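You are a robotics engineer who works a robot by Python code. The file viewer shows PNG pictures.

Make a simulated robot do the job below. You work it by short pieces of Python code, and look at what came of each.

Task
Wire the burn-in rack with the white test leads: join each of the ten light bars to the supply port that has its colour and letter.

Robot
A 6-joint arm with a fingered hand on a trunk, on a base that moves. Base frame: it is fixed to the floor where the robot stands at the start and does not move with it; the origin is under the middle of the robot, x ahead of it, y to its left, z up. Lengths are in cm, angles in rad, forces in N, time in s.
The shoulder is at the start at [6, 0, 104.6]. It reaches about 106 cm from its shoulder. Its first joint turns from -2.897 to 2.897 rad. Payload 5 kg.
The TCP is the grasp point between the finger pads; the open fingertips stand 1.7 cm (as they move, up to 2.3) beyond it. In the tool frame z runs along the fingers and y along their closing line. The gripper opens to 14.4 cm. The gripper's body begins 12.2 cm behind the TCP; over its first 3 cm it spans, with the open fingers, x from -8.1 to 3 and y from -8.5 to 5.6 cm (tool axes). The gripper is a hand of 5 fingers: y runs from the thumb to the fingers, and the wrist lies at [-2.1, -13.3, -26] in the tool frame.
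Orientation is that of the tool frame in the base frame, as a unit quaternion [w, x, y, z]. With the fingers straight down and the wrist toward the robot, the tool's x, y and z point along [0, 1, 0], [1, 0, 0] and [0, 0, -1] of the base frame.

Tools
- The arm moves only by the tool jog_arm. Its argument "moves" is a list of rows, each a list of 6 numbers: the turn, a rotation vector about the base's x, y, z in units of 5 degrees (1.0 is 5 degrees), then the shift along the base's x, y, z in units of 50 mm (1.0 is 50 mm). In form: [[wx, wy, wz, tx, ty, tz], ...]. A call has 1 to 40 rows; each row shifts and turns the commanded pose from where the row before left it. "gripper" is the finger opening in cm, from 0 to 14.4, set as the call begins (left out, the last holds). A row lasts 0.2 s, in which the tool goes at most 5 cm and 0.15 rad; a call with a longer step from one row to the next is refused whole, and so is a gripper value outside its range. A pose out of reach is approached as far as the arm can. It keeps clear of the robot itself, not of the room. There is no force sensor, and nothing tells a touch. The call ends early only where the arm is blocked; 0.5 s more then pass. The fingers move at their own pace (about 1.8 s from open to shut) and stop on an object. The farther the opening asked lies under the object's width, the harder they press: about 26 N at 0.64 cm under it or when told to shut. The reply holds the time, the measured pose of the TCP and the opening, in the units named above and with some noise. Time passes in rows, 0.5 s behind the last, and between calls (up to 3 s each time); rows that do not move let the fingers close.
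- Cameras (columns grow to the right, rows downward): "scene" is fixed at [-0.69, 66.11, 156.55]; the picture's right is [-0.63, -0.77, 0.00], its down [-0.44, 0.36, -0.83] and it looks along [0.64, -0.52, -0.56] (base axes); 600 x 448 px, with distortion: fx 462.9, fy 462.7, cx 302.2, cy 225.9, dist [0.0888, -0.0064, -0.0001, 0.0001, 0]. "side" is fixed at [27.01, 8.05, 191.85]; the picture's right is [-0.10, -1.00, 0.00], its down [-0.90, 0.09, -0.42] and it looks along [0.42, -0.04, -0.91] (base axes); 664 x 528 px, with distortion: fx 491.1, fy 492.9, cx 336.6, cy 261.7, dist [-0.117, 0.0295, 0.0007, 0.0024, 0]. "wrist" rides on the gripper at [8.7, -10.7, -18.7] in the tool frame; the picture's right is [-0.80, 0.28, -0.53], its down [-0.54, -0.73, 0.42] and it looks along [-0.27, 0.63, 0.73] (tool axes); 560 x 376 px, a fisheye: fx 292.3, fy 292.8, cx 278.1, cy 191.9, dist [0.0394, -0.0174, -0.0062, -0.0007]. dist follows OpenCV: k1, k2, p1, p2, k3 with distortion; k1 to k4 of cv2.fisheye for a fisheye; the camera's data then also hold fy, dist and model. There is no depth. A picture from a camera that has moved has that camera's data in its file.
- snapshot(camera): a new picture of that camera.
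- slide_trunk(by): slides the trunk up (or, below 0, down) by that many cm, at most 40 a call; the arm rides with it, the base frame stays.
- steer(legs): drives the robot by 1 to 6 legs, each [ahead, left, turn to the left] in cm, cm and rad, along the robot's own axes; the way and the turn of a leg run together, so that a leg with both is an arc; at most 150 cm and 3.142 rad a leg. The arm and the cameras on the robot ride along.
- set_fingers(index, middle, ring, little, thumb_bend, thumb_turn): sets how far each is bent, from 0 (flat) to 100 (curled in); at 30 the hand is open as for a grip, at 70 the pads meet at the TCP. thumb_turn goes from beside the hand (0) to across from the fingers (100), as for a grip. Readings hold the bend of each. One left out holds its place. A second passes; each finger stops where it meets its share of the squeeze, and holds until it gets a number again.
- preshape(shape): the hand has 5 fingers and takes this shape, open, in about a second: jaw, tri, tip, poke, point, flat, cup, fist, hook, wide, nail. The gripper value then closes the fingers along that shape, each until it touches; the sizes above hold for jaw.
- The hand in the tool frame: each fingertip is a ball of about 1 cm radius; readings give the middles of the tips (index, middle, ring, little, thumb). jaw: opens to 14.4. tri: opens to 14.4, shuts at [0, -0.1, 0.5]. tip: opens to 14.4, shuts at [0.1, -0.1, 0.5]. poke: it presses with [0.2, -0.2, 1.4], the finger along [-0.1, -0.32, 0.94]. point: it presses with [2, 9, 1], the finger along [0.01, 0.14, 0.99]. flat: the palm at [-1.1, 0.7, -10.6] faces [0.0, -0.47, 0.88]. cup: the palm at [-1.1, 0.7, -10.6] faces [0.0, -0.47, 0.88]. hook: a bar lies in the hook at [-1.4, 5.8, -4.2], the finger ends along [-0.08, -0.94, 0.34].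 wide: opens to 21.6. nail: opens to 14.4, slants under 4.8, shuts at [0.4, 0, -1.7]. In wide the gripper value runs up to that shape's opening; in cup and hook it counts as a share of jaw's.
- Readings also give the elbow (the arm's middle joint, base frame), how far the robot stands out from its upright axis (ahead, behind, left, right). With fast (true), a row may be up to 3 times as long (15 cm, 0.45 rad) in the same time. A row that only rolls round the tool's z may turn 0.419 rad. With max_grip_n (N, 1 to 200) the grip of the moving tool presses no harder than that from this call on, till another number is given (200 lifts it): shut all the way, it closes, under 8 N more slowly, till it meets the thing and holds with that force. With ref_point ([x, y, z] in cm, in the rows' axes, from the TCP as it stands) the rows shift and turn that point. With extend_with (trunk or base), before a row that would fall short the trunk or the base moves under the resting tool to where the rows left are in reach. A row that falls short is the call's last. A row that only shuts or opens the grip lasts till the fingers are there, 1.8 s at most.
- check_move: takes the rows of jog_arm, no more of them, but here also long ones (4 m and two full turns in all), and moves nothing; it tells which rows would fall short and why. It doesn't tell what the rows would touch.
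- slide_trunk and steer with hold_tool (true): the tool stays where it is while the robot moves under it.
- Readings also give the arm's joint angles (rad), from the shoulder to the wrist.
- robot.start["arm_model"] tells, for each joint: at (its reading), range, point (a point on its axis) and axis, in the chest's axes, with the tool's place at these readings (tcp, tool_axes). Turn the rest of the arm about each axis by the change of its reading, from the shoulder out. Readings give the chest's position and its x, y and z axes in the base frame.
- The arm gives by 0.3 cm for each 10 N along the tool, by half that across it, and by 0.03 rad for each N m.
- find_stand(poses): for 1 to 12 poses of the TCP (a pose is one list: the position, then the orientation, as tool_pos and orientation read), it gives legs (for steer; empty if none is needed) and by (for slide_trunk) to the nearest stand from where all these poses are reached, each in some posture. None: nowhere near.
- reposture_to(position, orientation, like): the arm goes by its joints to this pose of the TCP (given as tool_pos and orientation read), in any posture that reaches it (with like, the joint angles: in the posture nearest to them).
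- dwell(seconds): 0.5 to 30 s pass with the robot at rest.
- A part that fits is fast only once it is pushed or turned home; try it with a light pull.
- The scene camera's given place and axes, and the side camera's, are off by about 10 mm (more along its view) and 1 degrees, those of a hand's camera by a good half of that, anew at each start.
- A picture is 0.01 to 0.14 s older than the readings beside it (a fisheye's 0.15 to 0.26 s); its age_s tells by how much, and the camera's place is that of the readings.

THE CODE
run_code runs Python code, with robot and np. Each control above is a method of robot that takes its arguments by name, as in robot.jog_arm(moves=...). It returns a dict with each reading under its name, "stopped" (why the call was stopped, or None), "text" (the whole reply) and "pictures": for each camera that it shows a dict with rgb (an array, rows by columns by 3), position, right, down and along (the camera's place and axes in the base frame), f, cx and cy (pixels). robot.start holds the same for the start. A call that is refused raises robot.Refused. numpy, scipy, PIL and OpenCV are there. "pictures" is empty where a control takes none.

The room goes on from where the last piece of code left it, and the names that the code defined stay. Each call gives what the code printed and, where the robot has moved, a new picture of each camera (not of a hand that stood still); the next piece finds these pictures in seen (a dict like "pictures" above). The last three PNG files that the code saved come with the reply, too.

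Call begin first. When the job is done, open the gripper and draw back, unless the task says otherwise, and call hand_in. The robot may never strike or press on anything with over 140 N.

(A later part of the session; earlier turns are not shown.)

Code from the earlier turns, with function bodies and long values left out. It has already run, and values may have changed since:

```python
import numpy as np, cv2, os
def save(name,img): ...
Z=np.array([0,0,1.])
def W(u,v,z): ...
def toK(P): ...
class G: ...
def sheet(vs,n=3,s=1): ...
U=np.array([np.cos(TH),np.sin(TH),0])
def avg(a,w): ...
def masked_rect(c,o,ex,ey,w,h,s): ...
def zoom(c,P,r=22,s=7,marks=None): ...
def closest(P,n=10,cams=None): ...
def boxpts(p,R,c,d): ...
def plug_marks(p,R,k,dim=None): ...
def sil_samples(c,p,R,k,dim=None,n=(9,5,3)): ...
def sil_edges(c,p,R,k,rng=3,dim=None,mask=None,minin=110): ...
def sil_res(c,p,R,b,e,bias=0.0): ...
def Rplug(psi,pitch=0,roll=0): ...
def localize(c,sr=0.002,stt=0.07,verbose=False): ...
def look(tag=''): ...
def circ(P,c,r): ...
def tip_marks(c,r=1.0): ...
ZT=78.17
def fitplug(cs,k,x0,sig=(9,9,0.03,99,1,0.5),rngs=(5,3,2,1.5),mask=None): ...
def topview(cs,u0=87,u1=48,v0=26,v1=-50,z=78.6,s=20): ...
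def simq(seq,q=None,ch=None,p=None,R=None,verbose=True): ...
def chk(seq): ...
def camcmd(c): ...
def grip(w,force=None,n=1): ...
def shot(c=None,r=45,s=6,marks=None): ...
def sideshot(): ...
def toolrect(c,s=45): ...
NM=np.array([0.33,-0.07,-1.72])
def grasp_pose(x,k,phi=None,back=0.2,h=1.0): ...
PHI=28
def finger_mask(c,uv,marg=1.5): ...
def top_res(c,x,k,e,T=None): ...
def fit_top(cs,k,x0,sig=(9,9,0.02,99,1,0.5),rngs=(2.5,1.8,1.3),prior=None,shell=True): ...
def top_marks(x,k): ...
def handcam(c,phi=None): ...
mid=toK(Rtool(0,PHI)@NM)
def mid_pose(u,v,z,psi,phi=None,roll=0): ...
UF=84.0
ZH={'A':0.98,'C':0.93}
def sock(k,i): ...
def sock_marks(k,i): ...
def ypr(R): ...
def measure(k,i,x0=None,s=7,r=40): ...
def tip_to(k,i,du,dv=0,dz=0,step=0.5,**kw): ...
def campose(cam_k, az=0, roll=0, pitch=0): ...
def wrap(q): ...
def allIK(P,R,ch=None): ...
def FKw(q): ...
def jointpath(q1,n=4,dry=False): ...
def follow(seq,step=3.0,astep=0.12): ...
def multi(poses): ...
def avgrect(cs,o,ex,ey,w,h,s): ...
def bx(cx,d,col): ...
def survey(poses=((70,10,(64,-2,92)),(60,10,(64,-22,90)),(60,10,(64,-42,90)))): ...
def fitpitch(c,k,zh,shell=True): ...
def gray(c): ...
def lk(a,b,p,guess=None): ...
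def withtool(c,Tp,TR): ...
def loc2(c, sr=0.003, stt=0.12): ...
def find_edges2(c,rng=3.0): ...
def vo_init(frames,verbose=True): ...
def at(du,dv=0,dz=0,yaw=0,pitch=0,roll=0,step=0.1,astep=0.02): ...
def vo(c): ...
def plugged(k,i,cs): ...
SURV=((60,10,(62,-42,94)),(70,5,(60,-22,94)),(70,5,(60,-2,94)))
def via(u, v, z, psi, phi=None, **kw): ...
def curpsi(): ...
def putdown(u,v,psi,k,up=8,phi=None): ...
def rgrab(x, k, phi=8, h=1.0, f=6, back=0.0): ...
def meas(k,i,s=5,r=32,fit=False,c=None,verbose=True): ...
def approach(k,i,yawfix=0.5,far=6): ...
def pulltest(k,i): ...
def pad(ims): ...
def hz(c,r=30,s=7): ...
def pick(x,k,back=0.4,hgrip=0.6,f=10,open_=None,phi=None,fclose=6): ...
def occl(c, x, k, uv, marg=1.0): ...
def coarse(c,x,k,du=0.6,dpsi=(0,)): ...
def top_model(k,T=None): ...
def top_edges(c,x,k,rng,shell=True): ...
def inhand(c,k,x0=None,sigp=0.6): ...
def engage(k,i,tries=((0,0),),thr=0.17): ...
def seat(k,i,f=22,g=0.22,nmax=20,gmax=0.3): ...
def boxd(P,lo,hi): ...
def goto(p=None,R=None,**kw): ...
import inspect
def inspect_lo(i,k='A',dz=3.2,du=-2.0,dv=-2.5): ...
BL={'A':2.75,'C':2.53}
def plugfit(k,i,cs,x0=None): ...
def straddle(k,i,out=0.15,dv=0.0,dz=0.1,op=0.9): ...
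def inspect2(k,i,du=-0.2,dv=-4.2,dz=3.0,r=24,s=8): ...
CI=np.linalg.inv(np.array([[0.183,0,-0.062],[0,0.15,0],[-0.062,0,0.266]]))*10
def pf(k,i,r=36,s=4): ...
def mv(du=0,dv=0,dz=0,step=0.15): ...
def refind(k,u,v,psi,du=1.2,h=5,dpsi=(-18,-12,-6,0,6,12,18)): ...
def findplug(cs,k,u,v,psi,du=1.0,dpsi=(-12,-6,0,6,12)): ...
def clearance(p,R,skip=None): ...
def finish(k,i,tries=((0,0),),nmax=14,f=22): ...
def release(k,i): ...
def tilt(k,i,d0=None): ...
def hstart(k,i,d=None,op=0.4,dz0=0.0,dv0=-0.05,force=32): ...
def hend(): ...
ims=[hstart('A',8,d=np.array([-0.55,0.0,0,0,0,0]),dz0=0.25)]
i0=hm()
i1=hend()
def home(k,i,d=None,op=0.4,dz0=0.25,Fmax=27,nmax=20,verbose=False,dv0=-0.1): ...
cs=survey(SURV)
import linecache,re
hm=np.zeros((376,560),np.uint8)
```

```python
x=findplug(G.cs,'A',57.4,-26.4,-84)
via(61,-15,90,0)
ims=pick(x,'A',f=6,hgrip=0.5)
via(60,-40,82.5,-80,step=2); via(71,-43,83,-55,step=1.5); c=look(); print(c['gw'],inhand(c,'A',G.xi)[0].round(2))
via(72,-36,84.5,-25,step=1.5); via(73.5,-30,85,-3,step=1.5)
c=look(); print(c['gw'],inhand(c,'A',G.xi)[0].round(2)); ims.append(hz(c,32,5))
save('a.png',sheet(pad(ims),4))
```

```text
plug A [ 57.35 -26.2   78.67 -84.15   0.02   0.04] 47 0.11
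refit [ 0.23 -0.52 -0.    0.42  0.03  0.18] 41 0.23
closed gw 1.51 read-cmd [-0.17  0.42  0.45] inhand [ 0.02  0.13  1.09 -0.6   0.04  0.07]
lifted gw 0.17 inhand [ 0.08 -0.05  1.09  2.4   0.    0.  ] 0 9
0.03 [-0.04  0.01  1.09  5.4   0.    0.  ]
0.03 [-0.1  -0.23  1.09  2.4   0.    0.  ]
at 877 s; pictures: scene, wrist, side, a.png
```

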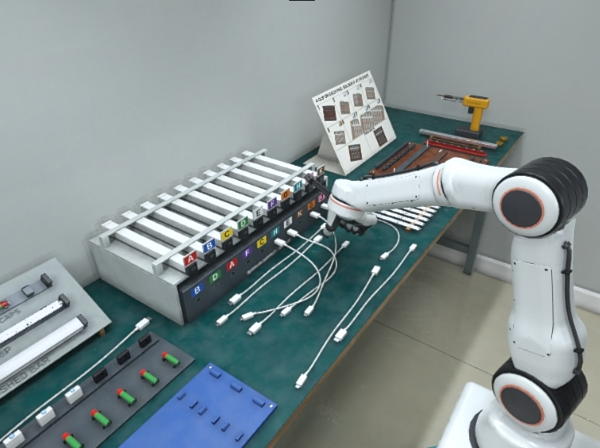

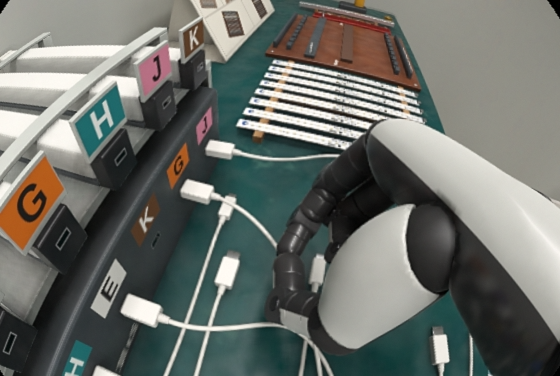

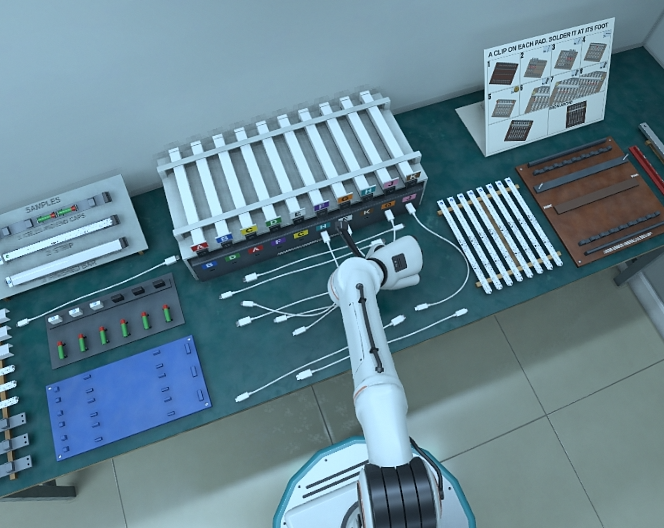

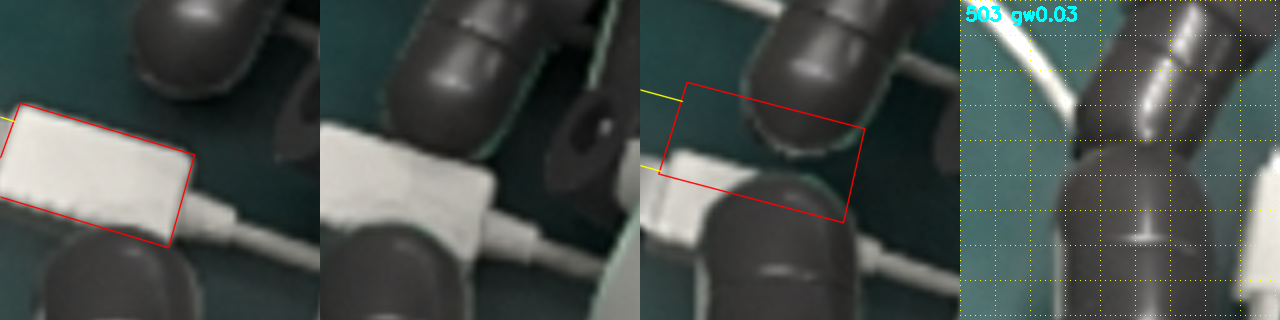

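```python
GW={'A':(0.9,1.3),'C':(0.55,0.95)}
def pick(x,k,back=0.4,hgrip=0.55,f=6,open_=None,phi=None,fclose=6,roll=0):
    wd={'A':1.6,'C':1.25}[k]; op=open_ or wd+0.8; ims=[]; phi=PHI if phi is None else phi
    via(x[0],x[1],ZT+5,x[3],phi,grip=op,force=20)
    P,R=grasp_pose(x,k,phi,back=back,h=1.5); goto(P,R,step=1.5); robot.dwell(seconds=0.5)
    c=look(); cc=camcmd(c); y=coarse(cc,x,k,0.6,(-4,0,4)); y,n,mad=fit_top([cc],k,y,sig=(9,9,0.02,99,0.5,0.5),shell=False)
    print('refit',(y-x).round(2),n,mad); ims.append(zoom(cc,cc['Tp']+cc['TR']@NM,32,5,top_marks(y,k)))
    if n>15 and mad<0.6: x=np.r_[y[:3],0.5*(x[3]+y[3]),0,0]
    P,R=grasp_pose(x,k,phi,back=back,h=1.4); goto(P,R,step=1,grip=wd+0.35)
    P,R=grasp_pose(x,k,phi,back=back,h=hgrip); goto(P,R,step=0.4,tol=1.2)
    grip(0,fclose,3); G.cg=look(); xi=inhand(G.cg,k)[0]; print('closed gw',G.last['grip_width'],'read-cmd',toK(G.p-G.cp).round(2),'inhand',xi.round(2)); ims.append(zoom(camcmd(G.cg),cc['Tp']+cc['TR']@NM,32,5))
    gws=[]
    for dz in (0.2,0.2): goto(G.cp+dz*Z,step=0.1,tol=1.2); gws.append(G.last['grip_width'])
    goto(G.cp+0.8*Z,step=0.4)
    if f!=fclose: grip(0,f,2)
    goto(G.cp+1.5*Z,step=0.6)
    c=look(); xi,n,mad,pt,Rt=inhand(c,k,xi); hc=handcam(c); print('gws',gws,'lifted gw',c['gw'],'inhand',xi.round(2),n,mad); ims.append(zoom(hc,hc['TR']@NM,32,5,top_marks(xi,k)))
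    G.xi=xi; G.ims=ims
    if c['gw']<GW[k][0]-0.25 or n<12: save('a.png',sheet(ims,3)); raise RuntimeError('not held')
    return ims
via(64,-28,86,-40,step=2.5,grip=2.5,force=20)
x,i2=refind('A',57.5,-26.7,-84)
ims=pick(x,'A')
save('a.png',sheet(pad([i2]+ims),4))
```

```text
plug A [ 57.49 -26.95  78.67 -81.5    0.05   0.23] 46 0.22
refit [ 0.06  0.09 -0.    0.17  0.03  0.16] 41 0.18
closed gw 1.52 read-cmd [-0.08  0.3   0.17] inhand [-0.08 -0.01  1.09  0.21  0.05  0.09]
gws [1.43, 1.39] lifted gw 1.27 inhand [-0.06  0.04  1.09  0.84  0.04 -0.03] 28 0.2
at 889 s; pictures: scene, wrist, side, a.png
```

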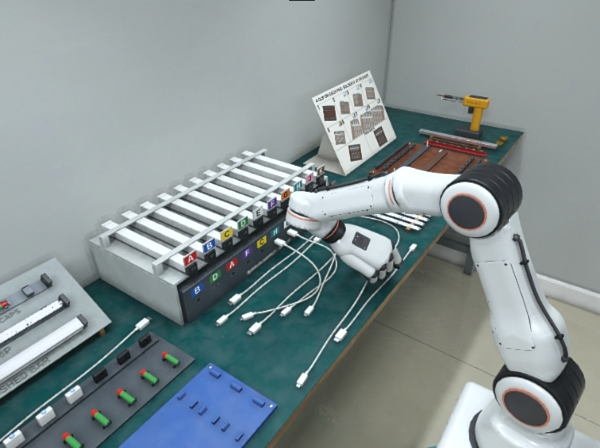

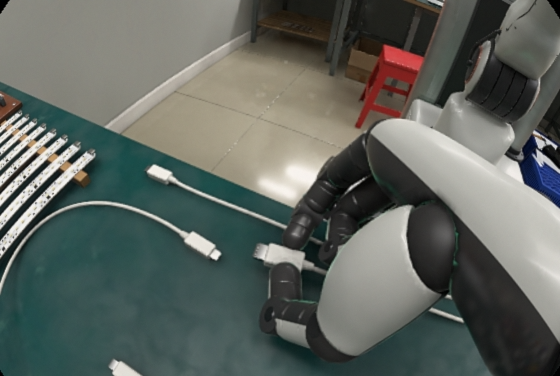

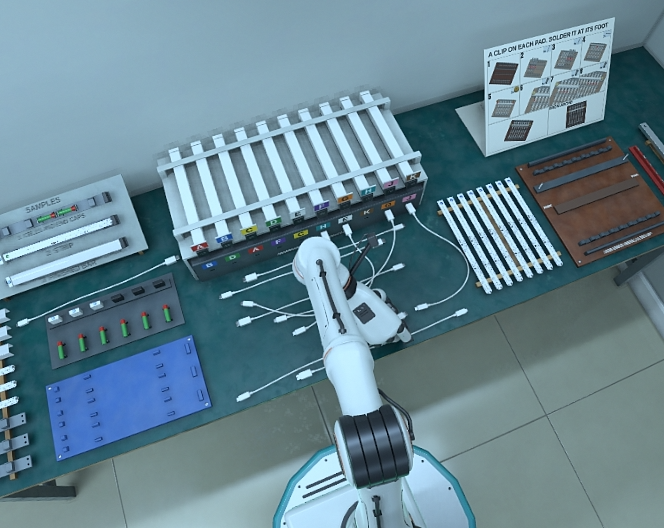

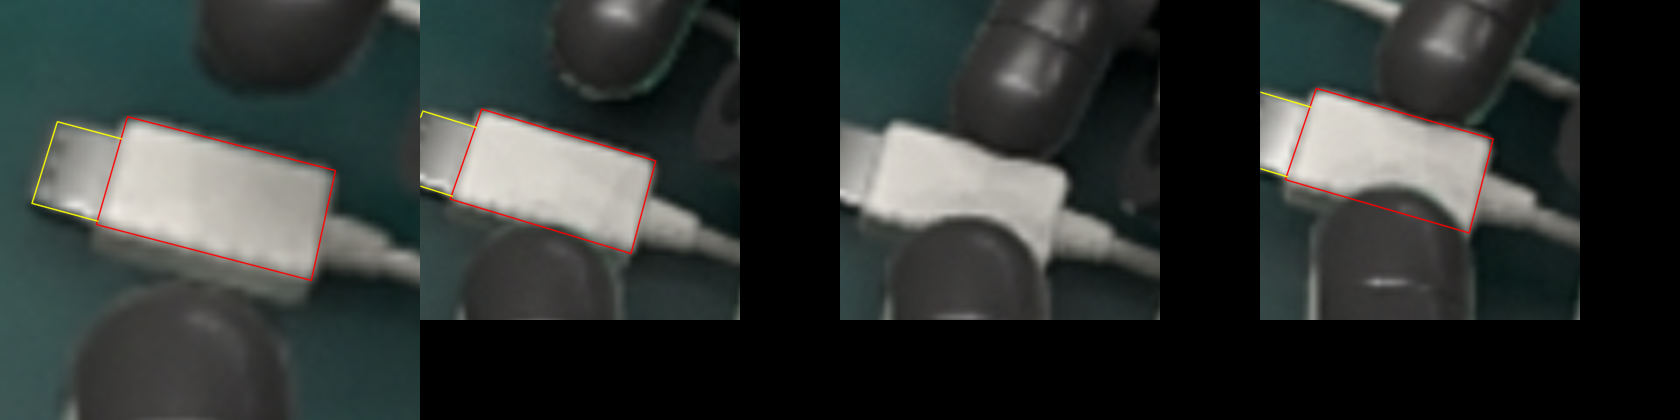

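```python
via(60,-39,82.5,-80,step=2); via(70,-43,83,-55,step=1.5); c=look(); print(c['gw'],inhand(c,'A',G.xi)[0].round(2))
via(66.5,-40.5,81,-48,step=1.5); putdown(66.5,-40.5,-48,'A',up=4)
x,i2=refind('A',66.7,-40.7,-48)
ims=pick(x,'A',back=0.85)
via(70,-38,84,-30,step=1.5); via(73.5,-30,85,-3,step=1.5)
c=look(); print(c['gw'],inhand(c,'A',G.xi)[0].round(2),c['tips'][[0,4]].ravel()); ims.append(hz(c,32,5))
save('a.png',sheet(pad(ims),4))
```

```text
1.24 [-0.03  0.04  1.09 -0.83 -0.01  0.36]
plug A [ 66.81 -40.98  78.67 -43.3   -0.01   0.25] 44 0.18
refit [-0.02  0.04 -0.   -0.2  -0.02  0.38] 38 0.23
closed gw 1.45 read-cmd [-0.15  0.26  0.27] inhand [ 0.3   0.1   1.09  2.19 -0.01  0.57]
gws [1.39, 1.31] lifted gw 1.05 inhand [0.36 0.16 1.09 5.19 0.   0.  ] 0 9
Traceback (most recent call last):
  File "code111", line 4, in <module>
    ims=pick(x,'A',back=0.85)
  File "code110", line 19, in pick
    if c['gw']<GW[k][0]-0.25 or n<12: save('a.png',sheet(ims,3)); raise RuntimeError('not held')
                                                                  ^^^^^^^^^^^^^^^^^^^^^^^^^^^^^^
RuntimeError: not held
at 909 s; pictures: scene, wrist, side, a.png
```

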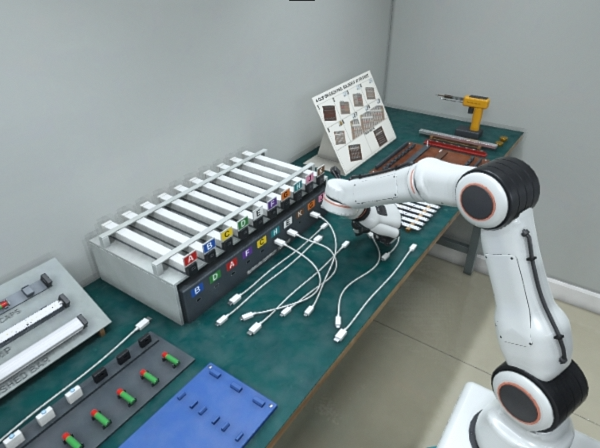

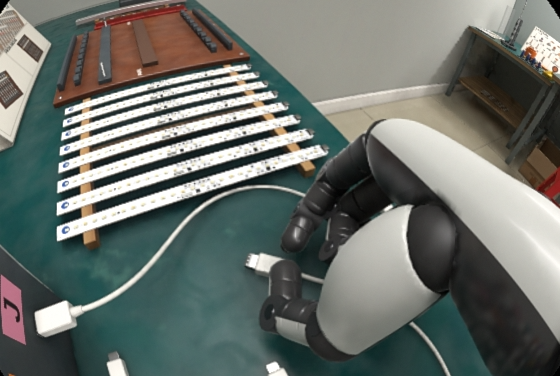

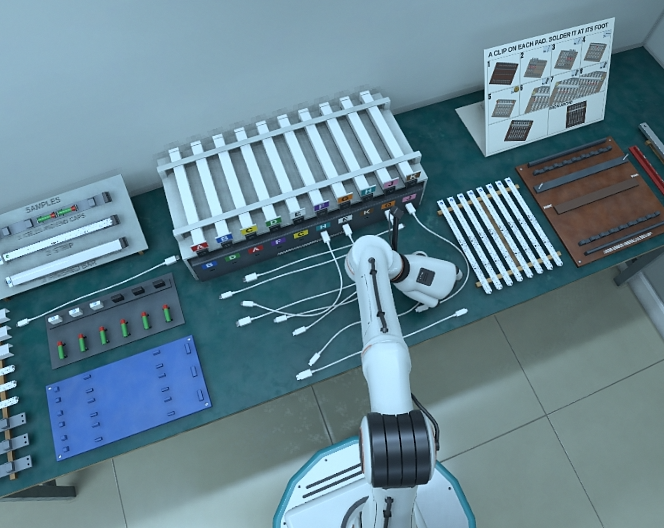

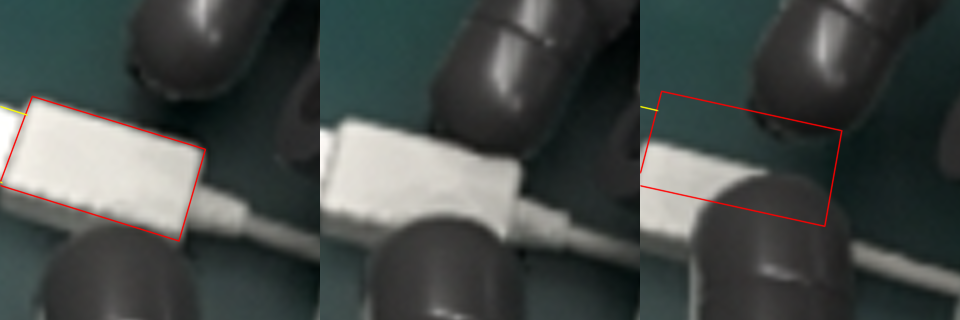

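```python
def pick(x,k,back=0.4,hgrip=0.55,f=6,open_=None,phi=None,fclose=11,verbose=True):
    wd={'A':1.6,'C':1.25}[k]; op=open_ or wd+0.8; ims=[]; phi=PHI if phi is None else phi
    via(x[0],x[1],ZT+4.5,x[3],phi,grip=op,force=20)
    P,R=grasp_pose(x,k,phi,back=back,h=1.5); goto(P,R,step=1.5); robot.dwell(seconds=0.5)
    c=look(); cc=camcmd(c); y=coarse(cc,x,k,0.6,(-4,0,4)); y,n,mad=fit_top([cc],k,y,sig=(9,9,0.02,99,0.5,0.5),shell=False)
    print('refit',(y-x).round(2),n,mad); ims.append(zoom(cc,cc['Tp']+cc['TR']@NM,32,5,top_marks(y,k)))
    if n>15 and mad<0.6: x=np.r_[y[:3],0.5*(x[3]+y[3]),0,0]
    P,R=grasp_pose(x,k,phi,back=back,h=1.4); goto(P,R,step=1,grip=wd+0.3)
    P,R=grasp_pose(x,k,phi,back=back,h=hgrip); goto(P,R,step=0.4,tol=1.2); G.xi=np.r_[mid[0]+back,0.1,ZH[k],0,0,0]
    def lg(tag):
        c=look(); xi,n,mad,pt,Rt=inhand(c,k,G.xi); 
        if n>10: G.xi=xi
        if verbose: print(' %s gw %.2f h %.2f'%(tag,c['gw'],toK(G.p+G.R@NM)[2]-ZT),'inhand',xi[[0,1,3]].round(2),n,c['tips'][[0,4]].ravel())
        return c,n
    lg('down'); grip(0,fclose,3); lg('shut'); grip(0,fclose,3); G.cg,n=lg('wait'); ims.append(zoom(camcmd(G.cg),cc['Tp']+cc['TR']@NM,32,5))
    goto(G.cp+0.2*Z,step=0.1,tol=1.2); lg('up.2'); goto(G.cp+0.2*Z,step=0.1,tol=1.2); lg('up.4')
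    goto(G.cp+0.8*Z,step=0.4,grip=0,force=f); lg('up1.2')
    goto(G.cp+1.5*Z,step=0.6); c,n=lg('lift'); hc=handcam(c); ims.append(zoom(hc,hc['TR']@NM,32,5,top_marks(G.xi,k))); G.ims=ims
    if c['gw']<GW[k][0]-0.25 or n<12: save('a.png',sheet(ims,3)); raise RuntimeError('not held')
    return ims
x,i2=refind('A',66.8,-41,-43)
ims=pick(x,'A',back=0.8)
save('a.png',sheet(pad(ims),3))
```

```text
plug A [ 66.84 -41.12  78.67 -40.86  -0.01   0.19] 38 0.2
refit [ 0.06 -0.03 -0.   -0.19  0.    0.34] 36 0.21
 down gw 1.96 h 0.85 inhand [ 0.37 -0.03 -0.07] 41 [ 0.38  1.92 -1.74  0.48 -2.06 -1.9 ]
 shut gw 1.31 h 0.91 inhand [ 0.4  -0.    0.16] 34 [ 0.47  1.5  -1.68  0.32 -1.7  -1.97]
 wait gw 1.28 h 0.92 inhand [ 0.41  0.05 -0.61] 32 [ 0.38  1.5  -1.68  0.32 -1.7  -1.97]
 up.2 gw 1.27 h 0.93 inhand [ 0.4   0.04 -0.34] 33 [ 0.38  1.5  -1.68  0.32 -1.7  -1.97]
 up.4 gw 1.20 h 0.95 inhand [ 0.4   0.06 -0.17] 29 [ 0.39  1.46 -1.59  0.32 -1.7  -1.97]
 up1.2 gw 1.27 h 1.67 inhand [0.39 0.15 2.78] 31 [ 0.29  1.62 -1.59  0.32 -1.88 -1.84]
 lift gw 1.29 h 3.12 inhand [0.36 0.09 1.77] 31 [ 0.29  1.62 -1.59  0.29 -1.79 -1.84]
at 920 s; pictures: scene, wrist, side, a.png
```

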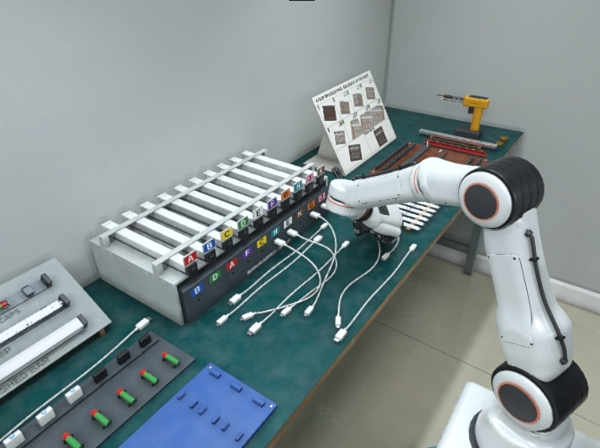

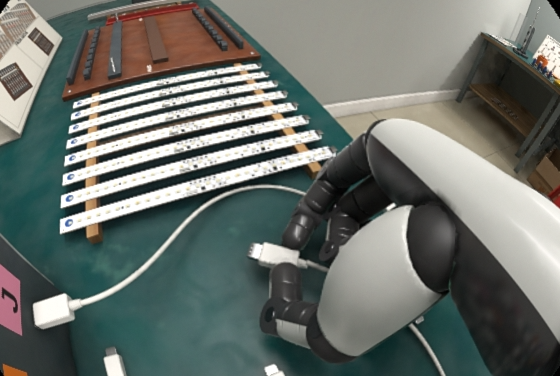

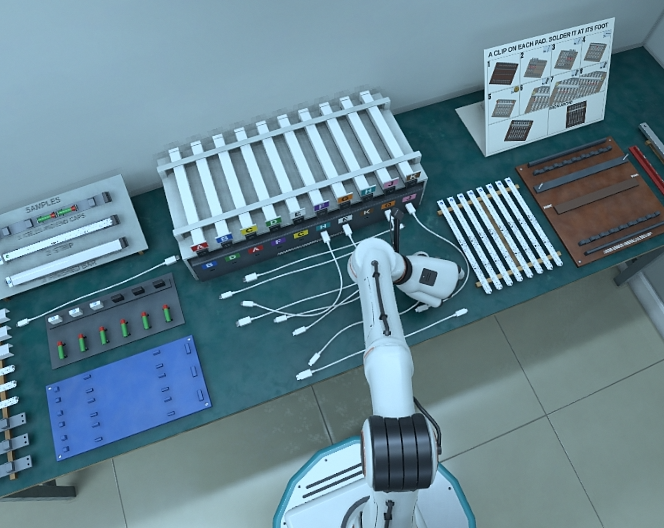

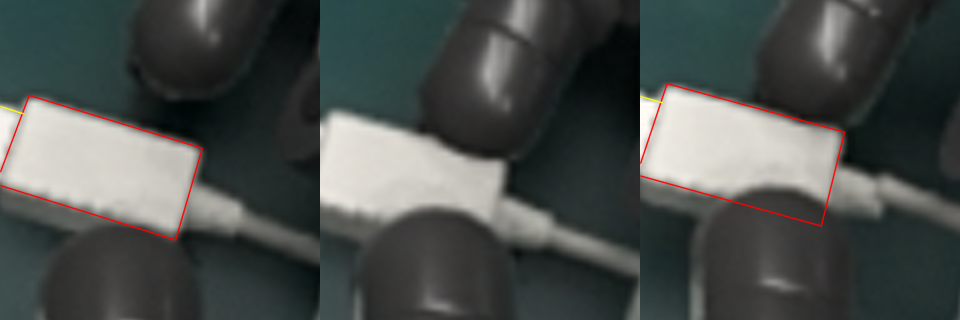

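```python
ZH['A']=1.12
via(70,-38,84,-30,step=1.5); via(73.5,-30,85,-3,step=1.5)
G.skip=None
ims=[approach('A',7)]; ims.append(hz(G.views[-1],32,5)); print(G.views[-1]['tips'][[0,4]].ravel(),clearance(G.p0+0.4*U,G.R0))
save('a.png',sheet(pad(ims),2))
```

```text
inhand [0.43 0.11 1.12 1.15 0.   0.47] 30 0.32 gw 1.14
vo 184 off [-0.39  0.29 -0.2 ] [-0.42 -0.42 -0.31]
 cmd [-0.5 -0.   0. ] give [-0.12 -0.01  0.03] 184 | hand [0.43 0.11 0.56] 35 | tip [-1.01  0.25 -0.15]
[ 0.4   1.53 -1.54  0.45 -1.75 -1.81] (np.float64(-0.1370668733004582), 'A8')
at 930 s; pictures: scene, wrist, side, a.png
```

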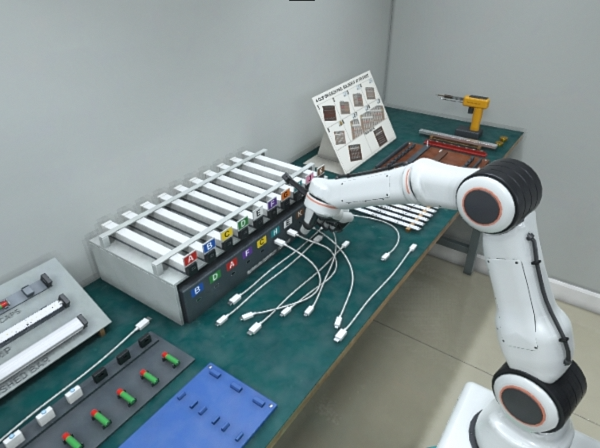

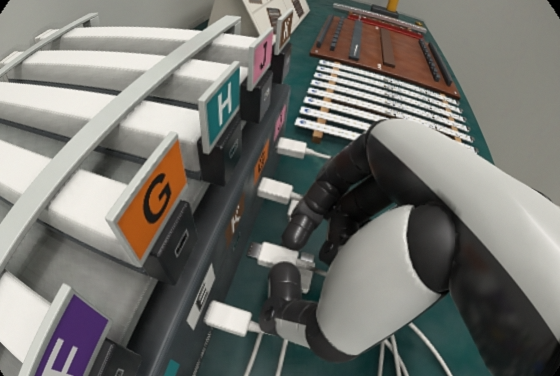

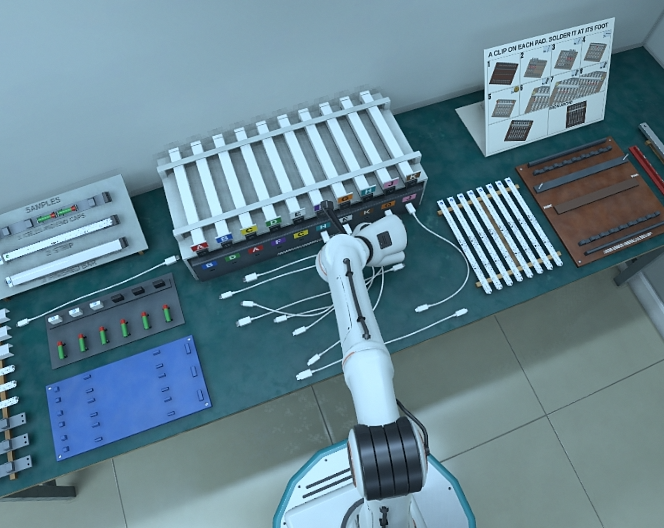

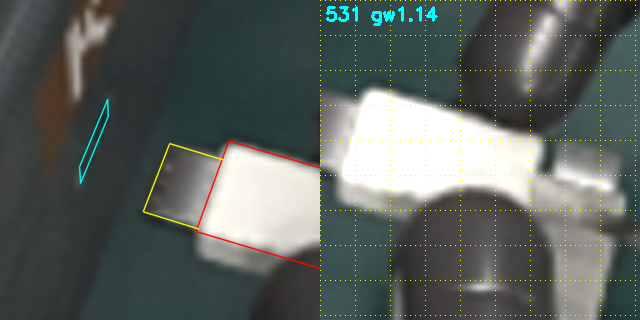

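```python
def start(k,i,dmin,f=20,g=0.2,nmax=9):
    grip(0,f,1); ims=[]; pat=[(0,0),(0,0.1),(0,-0.08),(0.08,0.05),(-0.08,0.05)]; stuck=0; last=G.m['depth']
    for it in range(nmax):
        if G.m['depth']>=dmin: break
        act=toK(G.cp-G.p0)+G.m['give']; w=pat[stuck%5]; gg=min(0.3,g+0.025*stuck); ya=np.clip(G.m['xw'][3],-4,4)
        at(act[0]+gg,np.clip(0.6*act[1]+0.025*ya,-0.2,0.2)+w[0],np.clip(0.5*act[2],-0.12,0.1)-0.5*gg+w[1]); im=meas(k,i,verbose=G.verb); d=G.m['depth']
        stuck=stuck+1 if d<last+0.04 else 0; last=max(last,d); G.log.append(float(round(d,2))); ims=[im]
        if G.m['n']<10 or abs(G.m['x'][3])>10: print('grip changed'); break
    print('depths',G.log); return G.m['depth'],ims
def finish2(k,i,tries=((0,0),),dmin=None,dohome=True):
    dmin=dmin or {'A':0.42,'C':0.36}[k]
    G.log=[]; ok,ims=engage(k,i,tries)
    if ok:
        d,b=start(k,i,dmin); ims+=b; ok=d>dmin-0.06
    if ok:
        act=toK(G.cp-G.p0)+G.m['give']; at(act[0],act[1]*0.5,act[2]*0.5); ims.append(release(k,i))
        if dohome: ims+=home(k,i)
    print('RESULT',k,i,ok); return ok,ims
G.verb=True
ok,b=finish2('A',7,dohome=False)
save('a.png',sheet(pad(b),4))
```

```text
try 0 0
 cmd [-0.3 -0.   0. ] give [ 0.08  0.03 -0.03] 164 | hand [0.44 0.09 0.46] 32 | tip [-0.15  0.01 -0.04]
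 cmd [-0.2  0.   0. ] give [0.13 0.03 0.07] 152 | hand [0.39 0.15 3.18] 33 | tip [-0.05  0.17  0.09]
 cmd [-0.12  0.    0.  ] give [-0.   -0.02 -0.03] 135 | hand [0.21 0.33 6.18] 0 | tip [-0.29  0.3  -0.08]
 cmd [ 0.24 -0.    0.  ] give [-0.    0.11  0.  ] 137 | hand [0.51 0.15 0.18] 0 | tip [ 0.38 -0.2   0.01]
tipped [ 0.3  -0.18  0.   -6.    0.    0.  ]
RESULT A 7 False
at 936 s; pictures: scene, wrist, side, a.png
```

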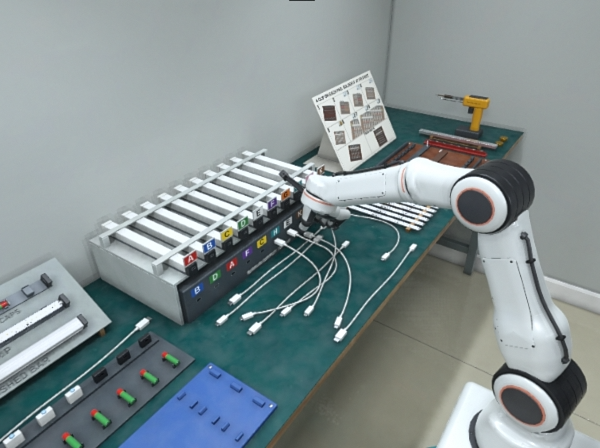

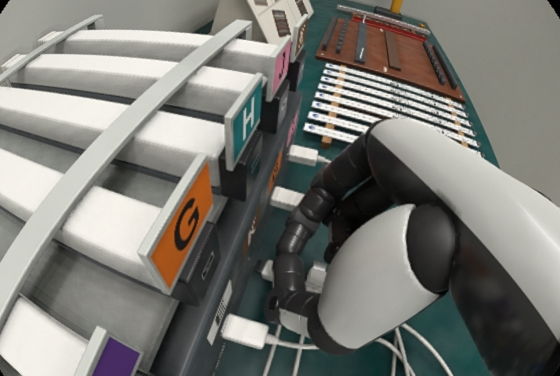

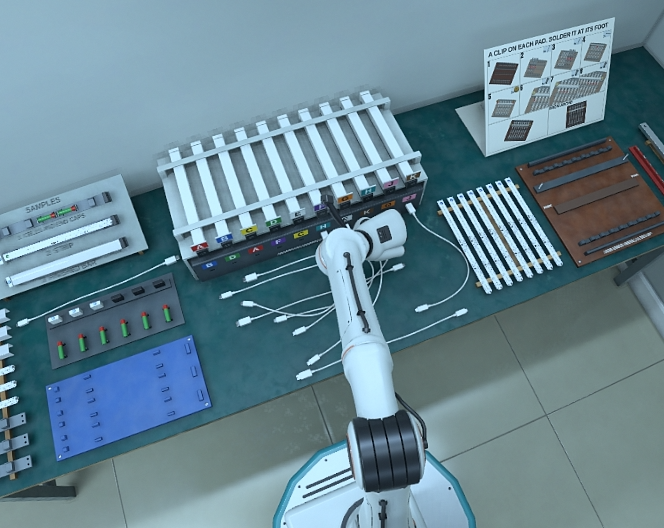

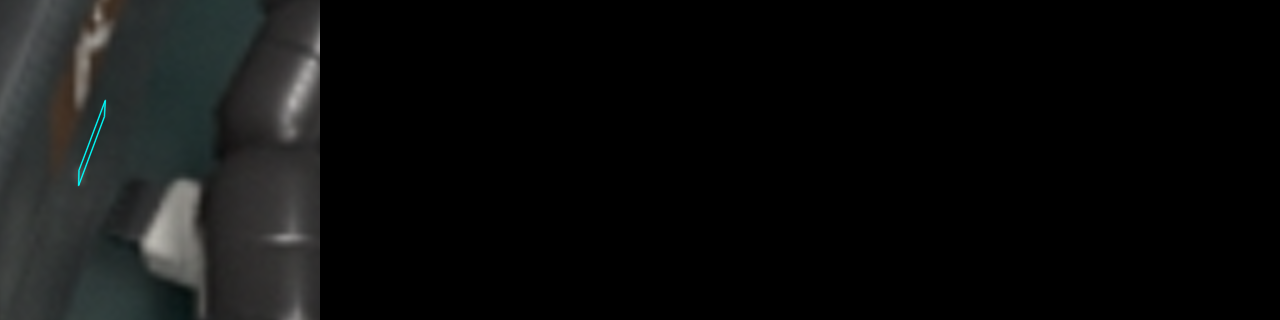

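```python
vs=G.views[-6:]
save('a.png',sheet([zoom(handcam(c),handcam(c)['TR']@NM,70,3) for c in vs],3))
for c in vs: print(c['id'],c['gw'],c['tips'][[0,4]].ravel())
goto(G.cp+1.5*Z-2.5*U,step=1,check=False); via(72,-29,89,0,grip=2.4,force=20); c1=localize(look())
via(64,-34,92,50,15); c2=localize(look())
save('b.png',topview([c2],u0=87,u1=52,v0=0,v1=-48,s=22))
```

```text
530 1.14 [ 0.4   1.53 -1.54  0.45 -1.75 -1.81]
531 1.14 [ 0.4   1.53 -1.54  0.45 -1.75 -1.81]
532 1.22 [ 0.52  1.55 -1.61  0.45 -1.75 -1.81]
533 1.14 [ 0.44  1.45 -1.7   0.46 -1.65 -1.83]
534 0.0 [ 0.67  0.62 -1.66  0.31 -0.93 -1.83]
535 0.0 [ 0.6   0.78 -1.57  0.31 -0.93 -1.83]
at 940 s; pictures: scene, wrist, side, a.png, b.png
```

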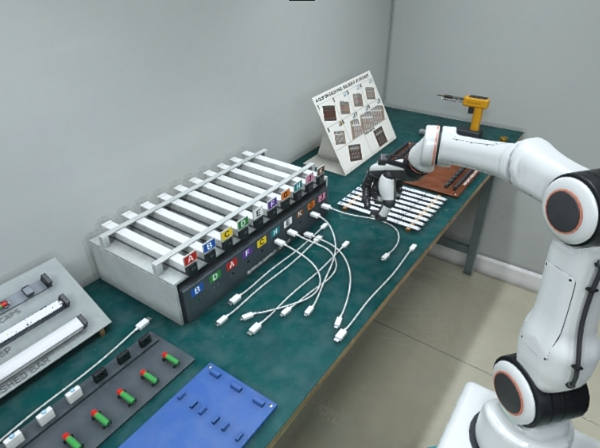

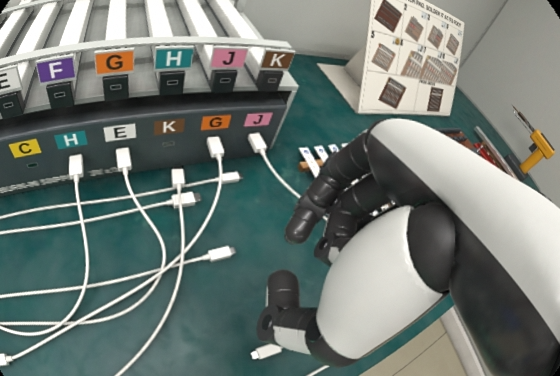

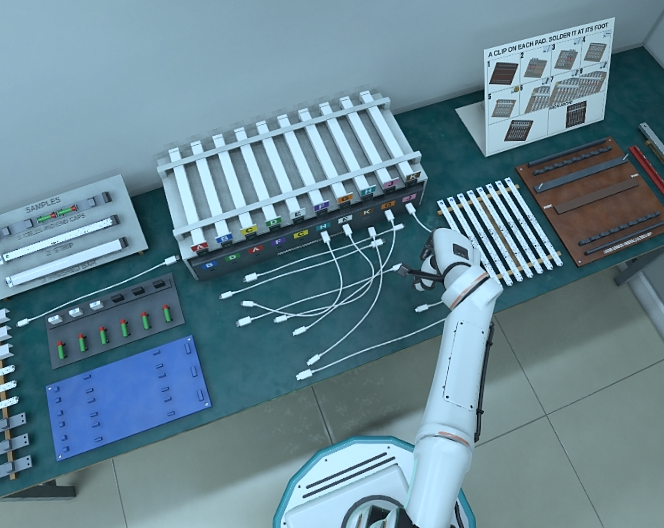

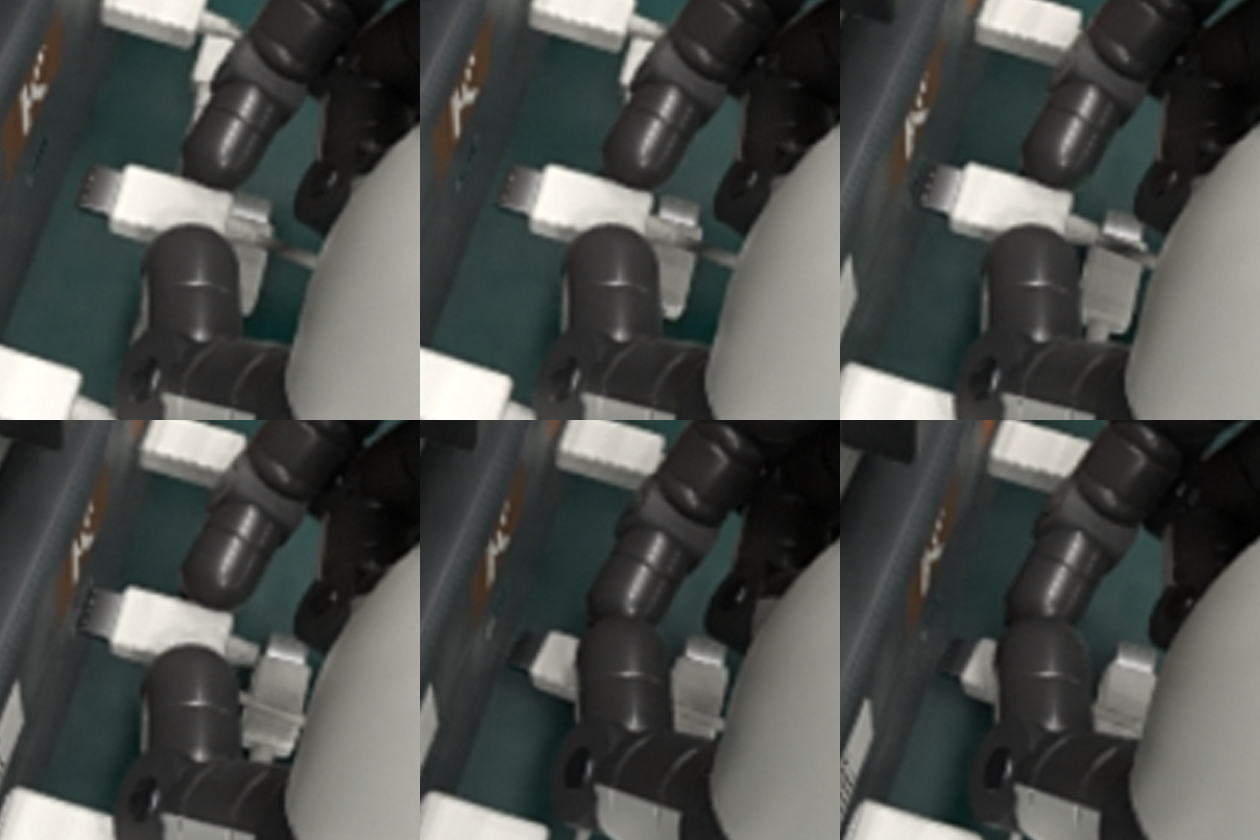

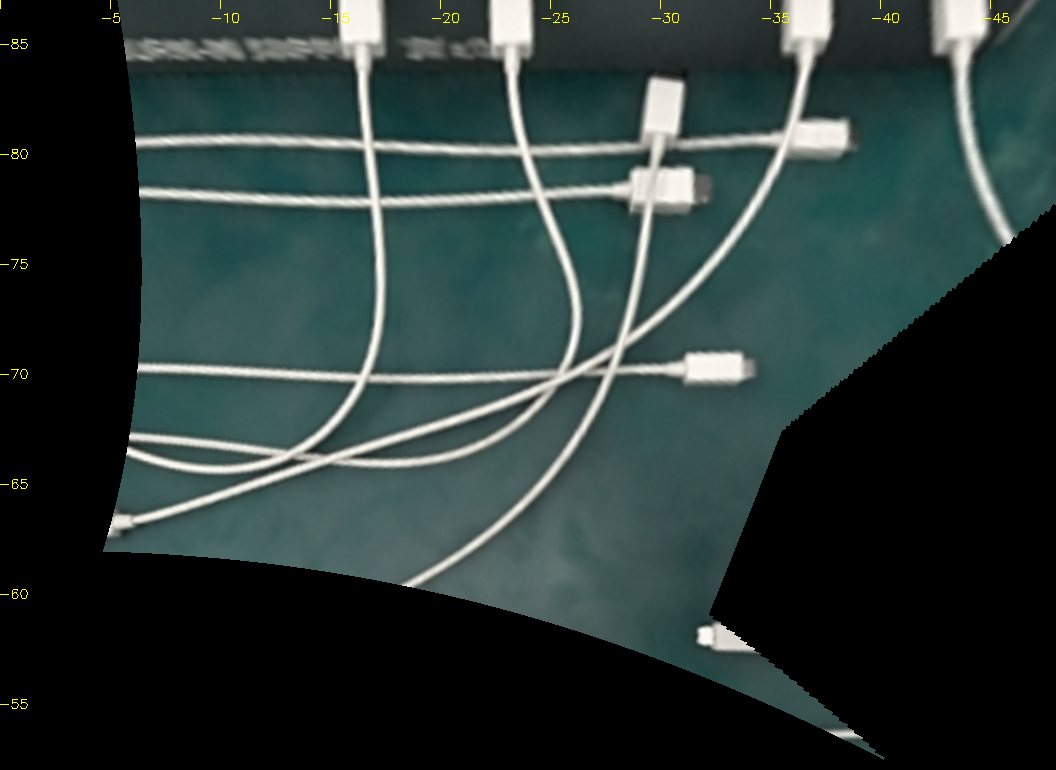

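```python
cs=survey(SURV[1:]); G.cs=cs
save('b.png',topview(cs,u0=87,u1=48,v0=22,v1=-40,s=18))
x=findplug(cs,'C',56.3,-5.5,110,du=1.8,dpsi=(-18,-12,-6,0,6,12,18))
```

```text
plug C [ 55.56  -4.59  78.62 105.69  -0.05   0.11] 42 0.19
at 944 s; pictures: scene, wrist, side, b.png
```

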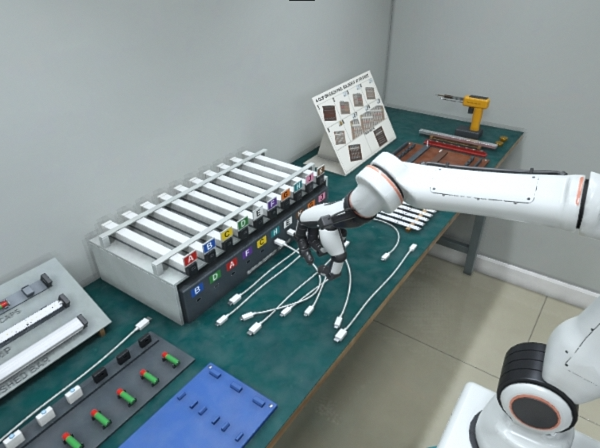

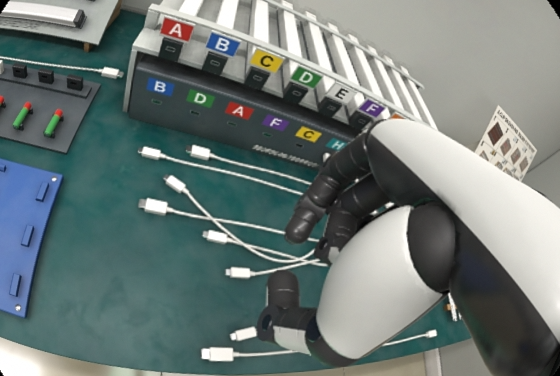

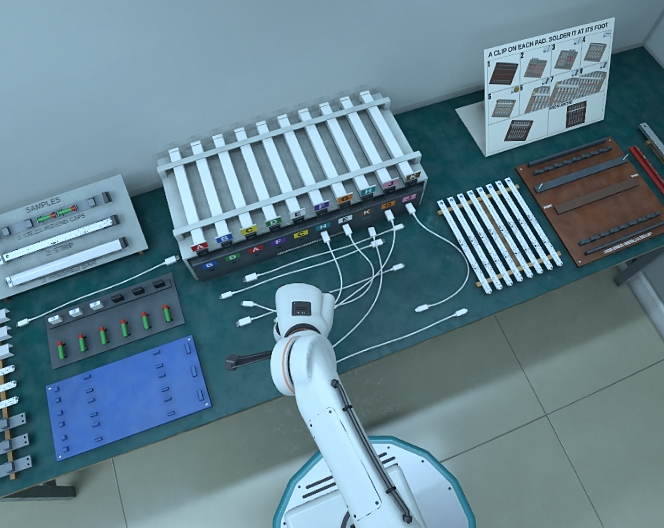

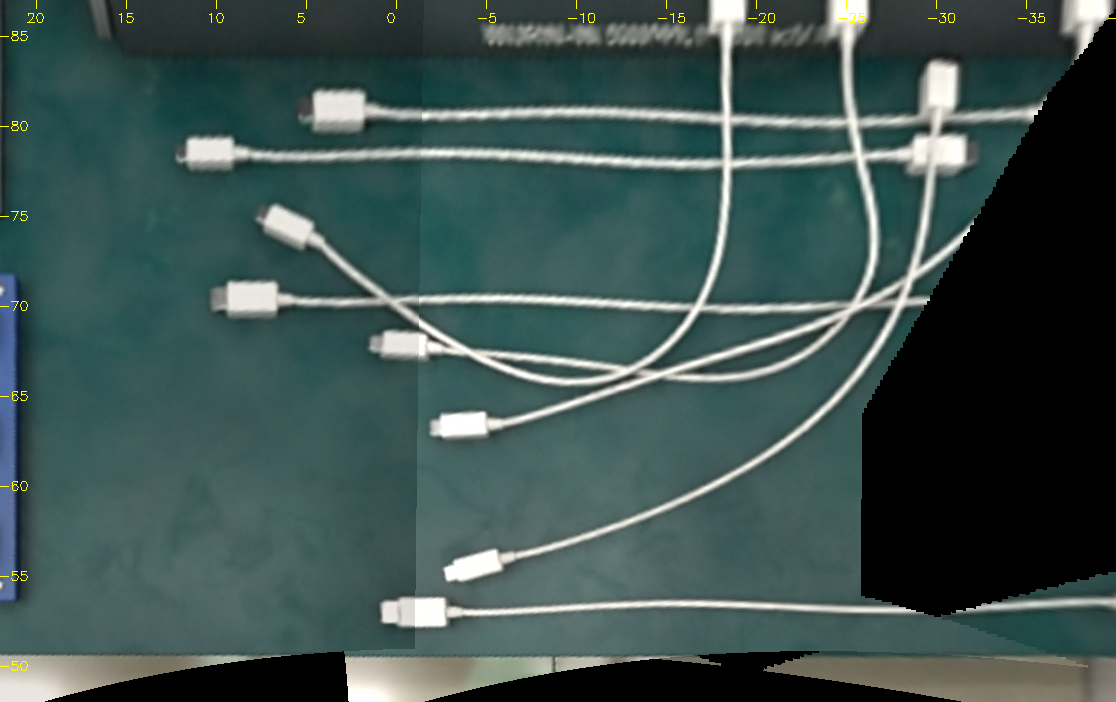

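```python
def dragp(x,k,du,dv,dpsi=0,h=1.35,f=4,back=0.2):
    wd={'A':1.6,'C':1.25}[k]
    via(x[0],x[1],ZT+4.5,x[3],grip=wd+0.6,force=20); P,R=grasp_pose(x,k,back=back,h=h+0.3); goto(P,R,step=1.5); P,R=grasp_pose(x,k,back=back,h=h); goto(P,R,step=0.5)
    grip(0,f,5); g=G.last['grip_width']; y=x.copy(); y[0]+=du; y[1]+=dv; y[3]+=dpsi
    P,R=grasp_pose(y,k,back=back,h=h); goto(P,R,step=0.6,astep=0.06); print('drag gw',g,G.last['grip_width']); grip(wd+0.9,20,2); goto(G.cp+2.5*Z,step=1.3); return y
y=dragp(x,'C',3.0,0.3,-5)
x,i2=refind('C',y[0],y[1],y[3])
ZH['C']=1.07
ims=pick(x,'C',back=0.45,f=11)
save('a.png',sheet(pad([i2]+ims),4))
```

```text
drag gw 0.56 0.49
plug C [58.46 -4.65 78.62 96.58 -0.01  0.19] 48 0.22
refit [ 0.05  0.01 -0.    0.21 -0.    0.33] 40 0.24
 down gw 1.67 h 1.07 inhand [-0.02 -0.07 -2.37] 45 [ 0.49  1.83 -1.66  0.46 -1.93 -1.95]
 shut gw 0.97 h 0.86 inhand [ 0.    0.14 -0.48] 29 [ 0.52  1.16 -1.78  0.41 -1.69 -1.88]
 wait gw 0.91 h 0.87 inhand [ 0.02  0.14 -1.21] 29 [ 0.52  1.16 -1.78  0.41 -1.69 -1.88]
 up.2 gw 0.91 h 0.89 inhand [ 0.02  0.14 -0.26] 29 [ 0.52  1.16 -1.78  0.39 -1.65 -1.91]
 up.4 gw 0.77 h 0.90 inhand [ 0.02  0.15 -0.45] 28 [ 0.55  1.2  -1.67  0.39 -1.65 -1.91]
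 up1.2 gw 0.67 h 1.68 inhand [0.05 0.2  1.36] 25 [ 0.55  1.2  -1.67  0.33 -1.52 -1.81]
 lift gw 0.66 h 3.02 inhand [0.03 0.22 0.96] 25 [ 0.55  1.2  -1.67  0.33 -1.52 -1.81]
at 964 s; pictures: scene, wrist, side, a.png
```

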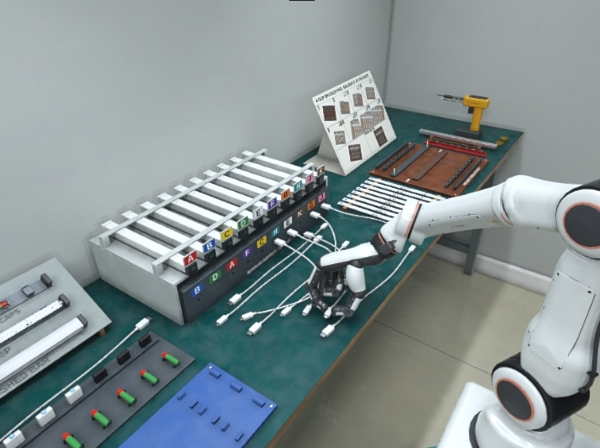

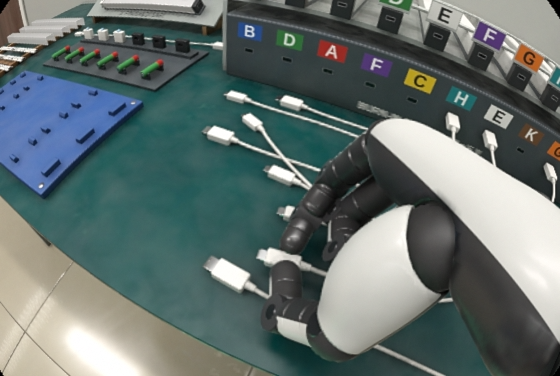

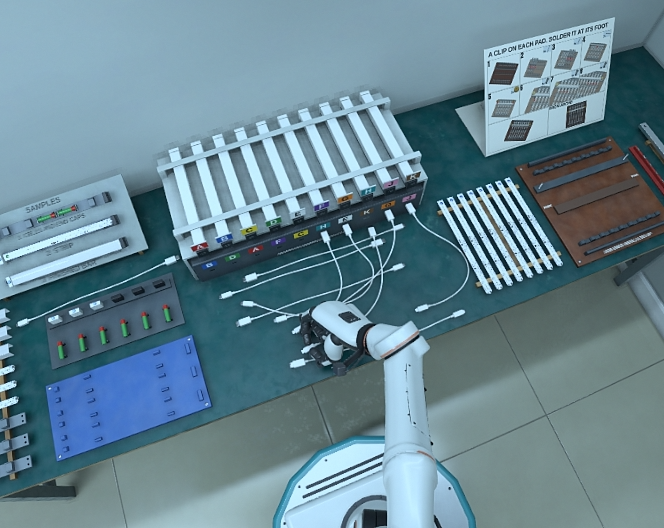

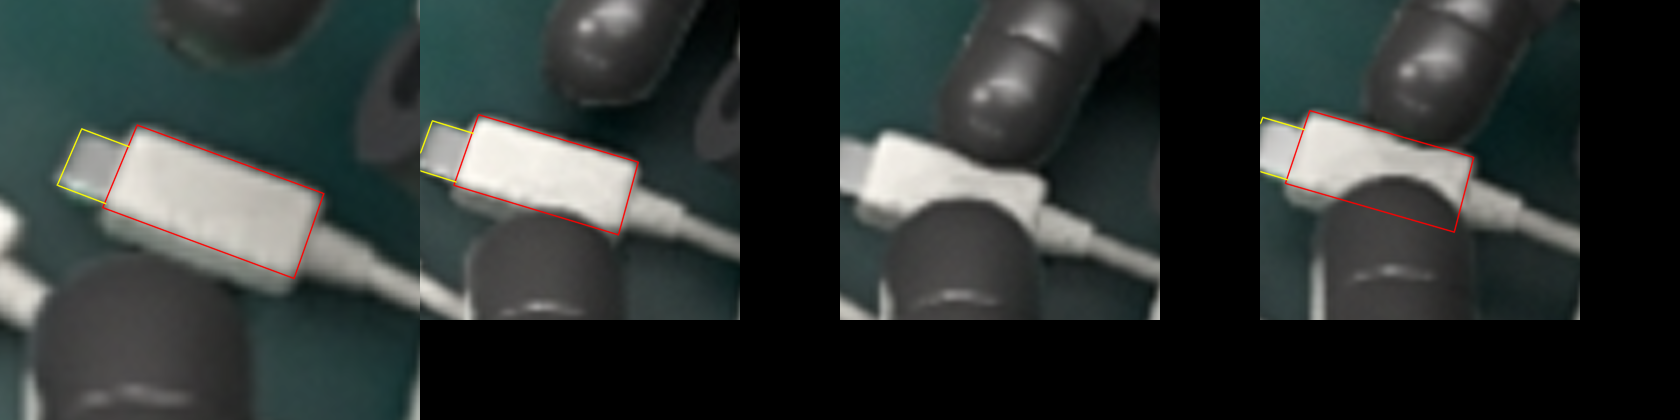

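```python
def st(k):
    c=look(); xi,n,mad,pt,Rt=inhand(c,k,G.xi); print('gw',c['gw'],'inhand',xi[[0,1,3]].round(2),n,c['tips'][[0,4]].ravel()); 
    if n>10: G.xi=xi
    return c
via(55,-12,95,90,step=2); st('C'); via(52,-17,105,90,step=1.5); st('C'); via(49,-20,110,90,step=1.2); st('C')
```

```text
gw 0.54 inhand [0.05 0.22 4.86] 21 [ 0.54  1.18 -1.46  0.33 -1.52 -1.81]
gw 0.61 inhand [ 0.16  0.29 -4.22] 17 [ 0.52  1.21 -1.59  0.37 -1.63 -1.77]
gw 0.61 inhand [-4.22  0.16  2.51] 0 [ 0.52  1.21 -1.59  0.37 -1.63 -1.77]
at 970 s; pictures: scene, wrist, side
```

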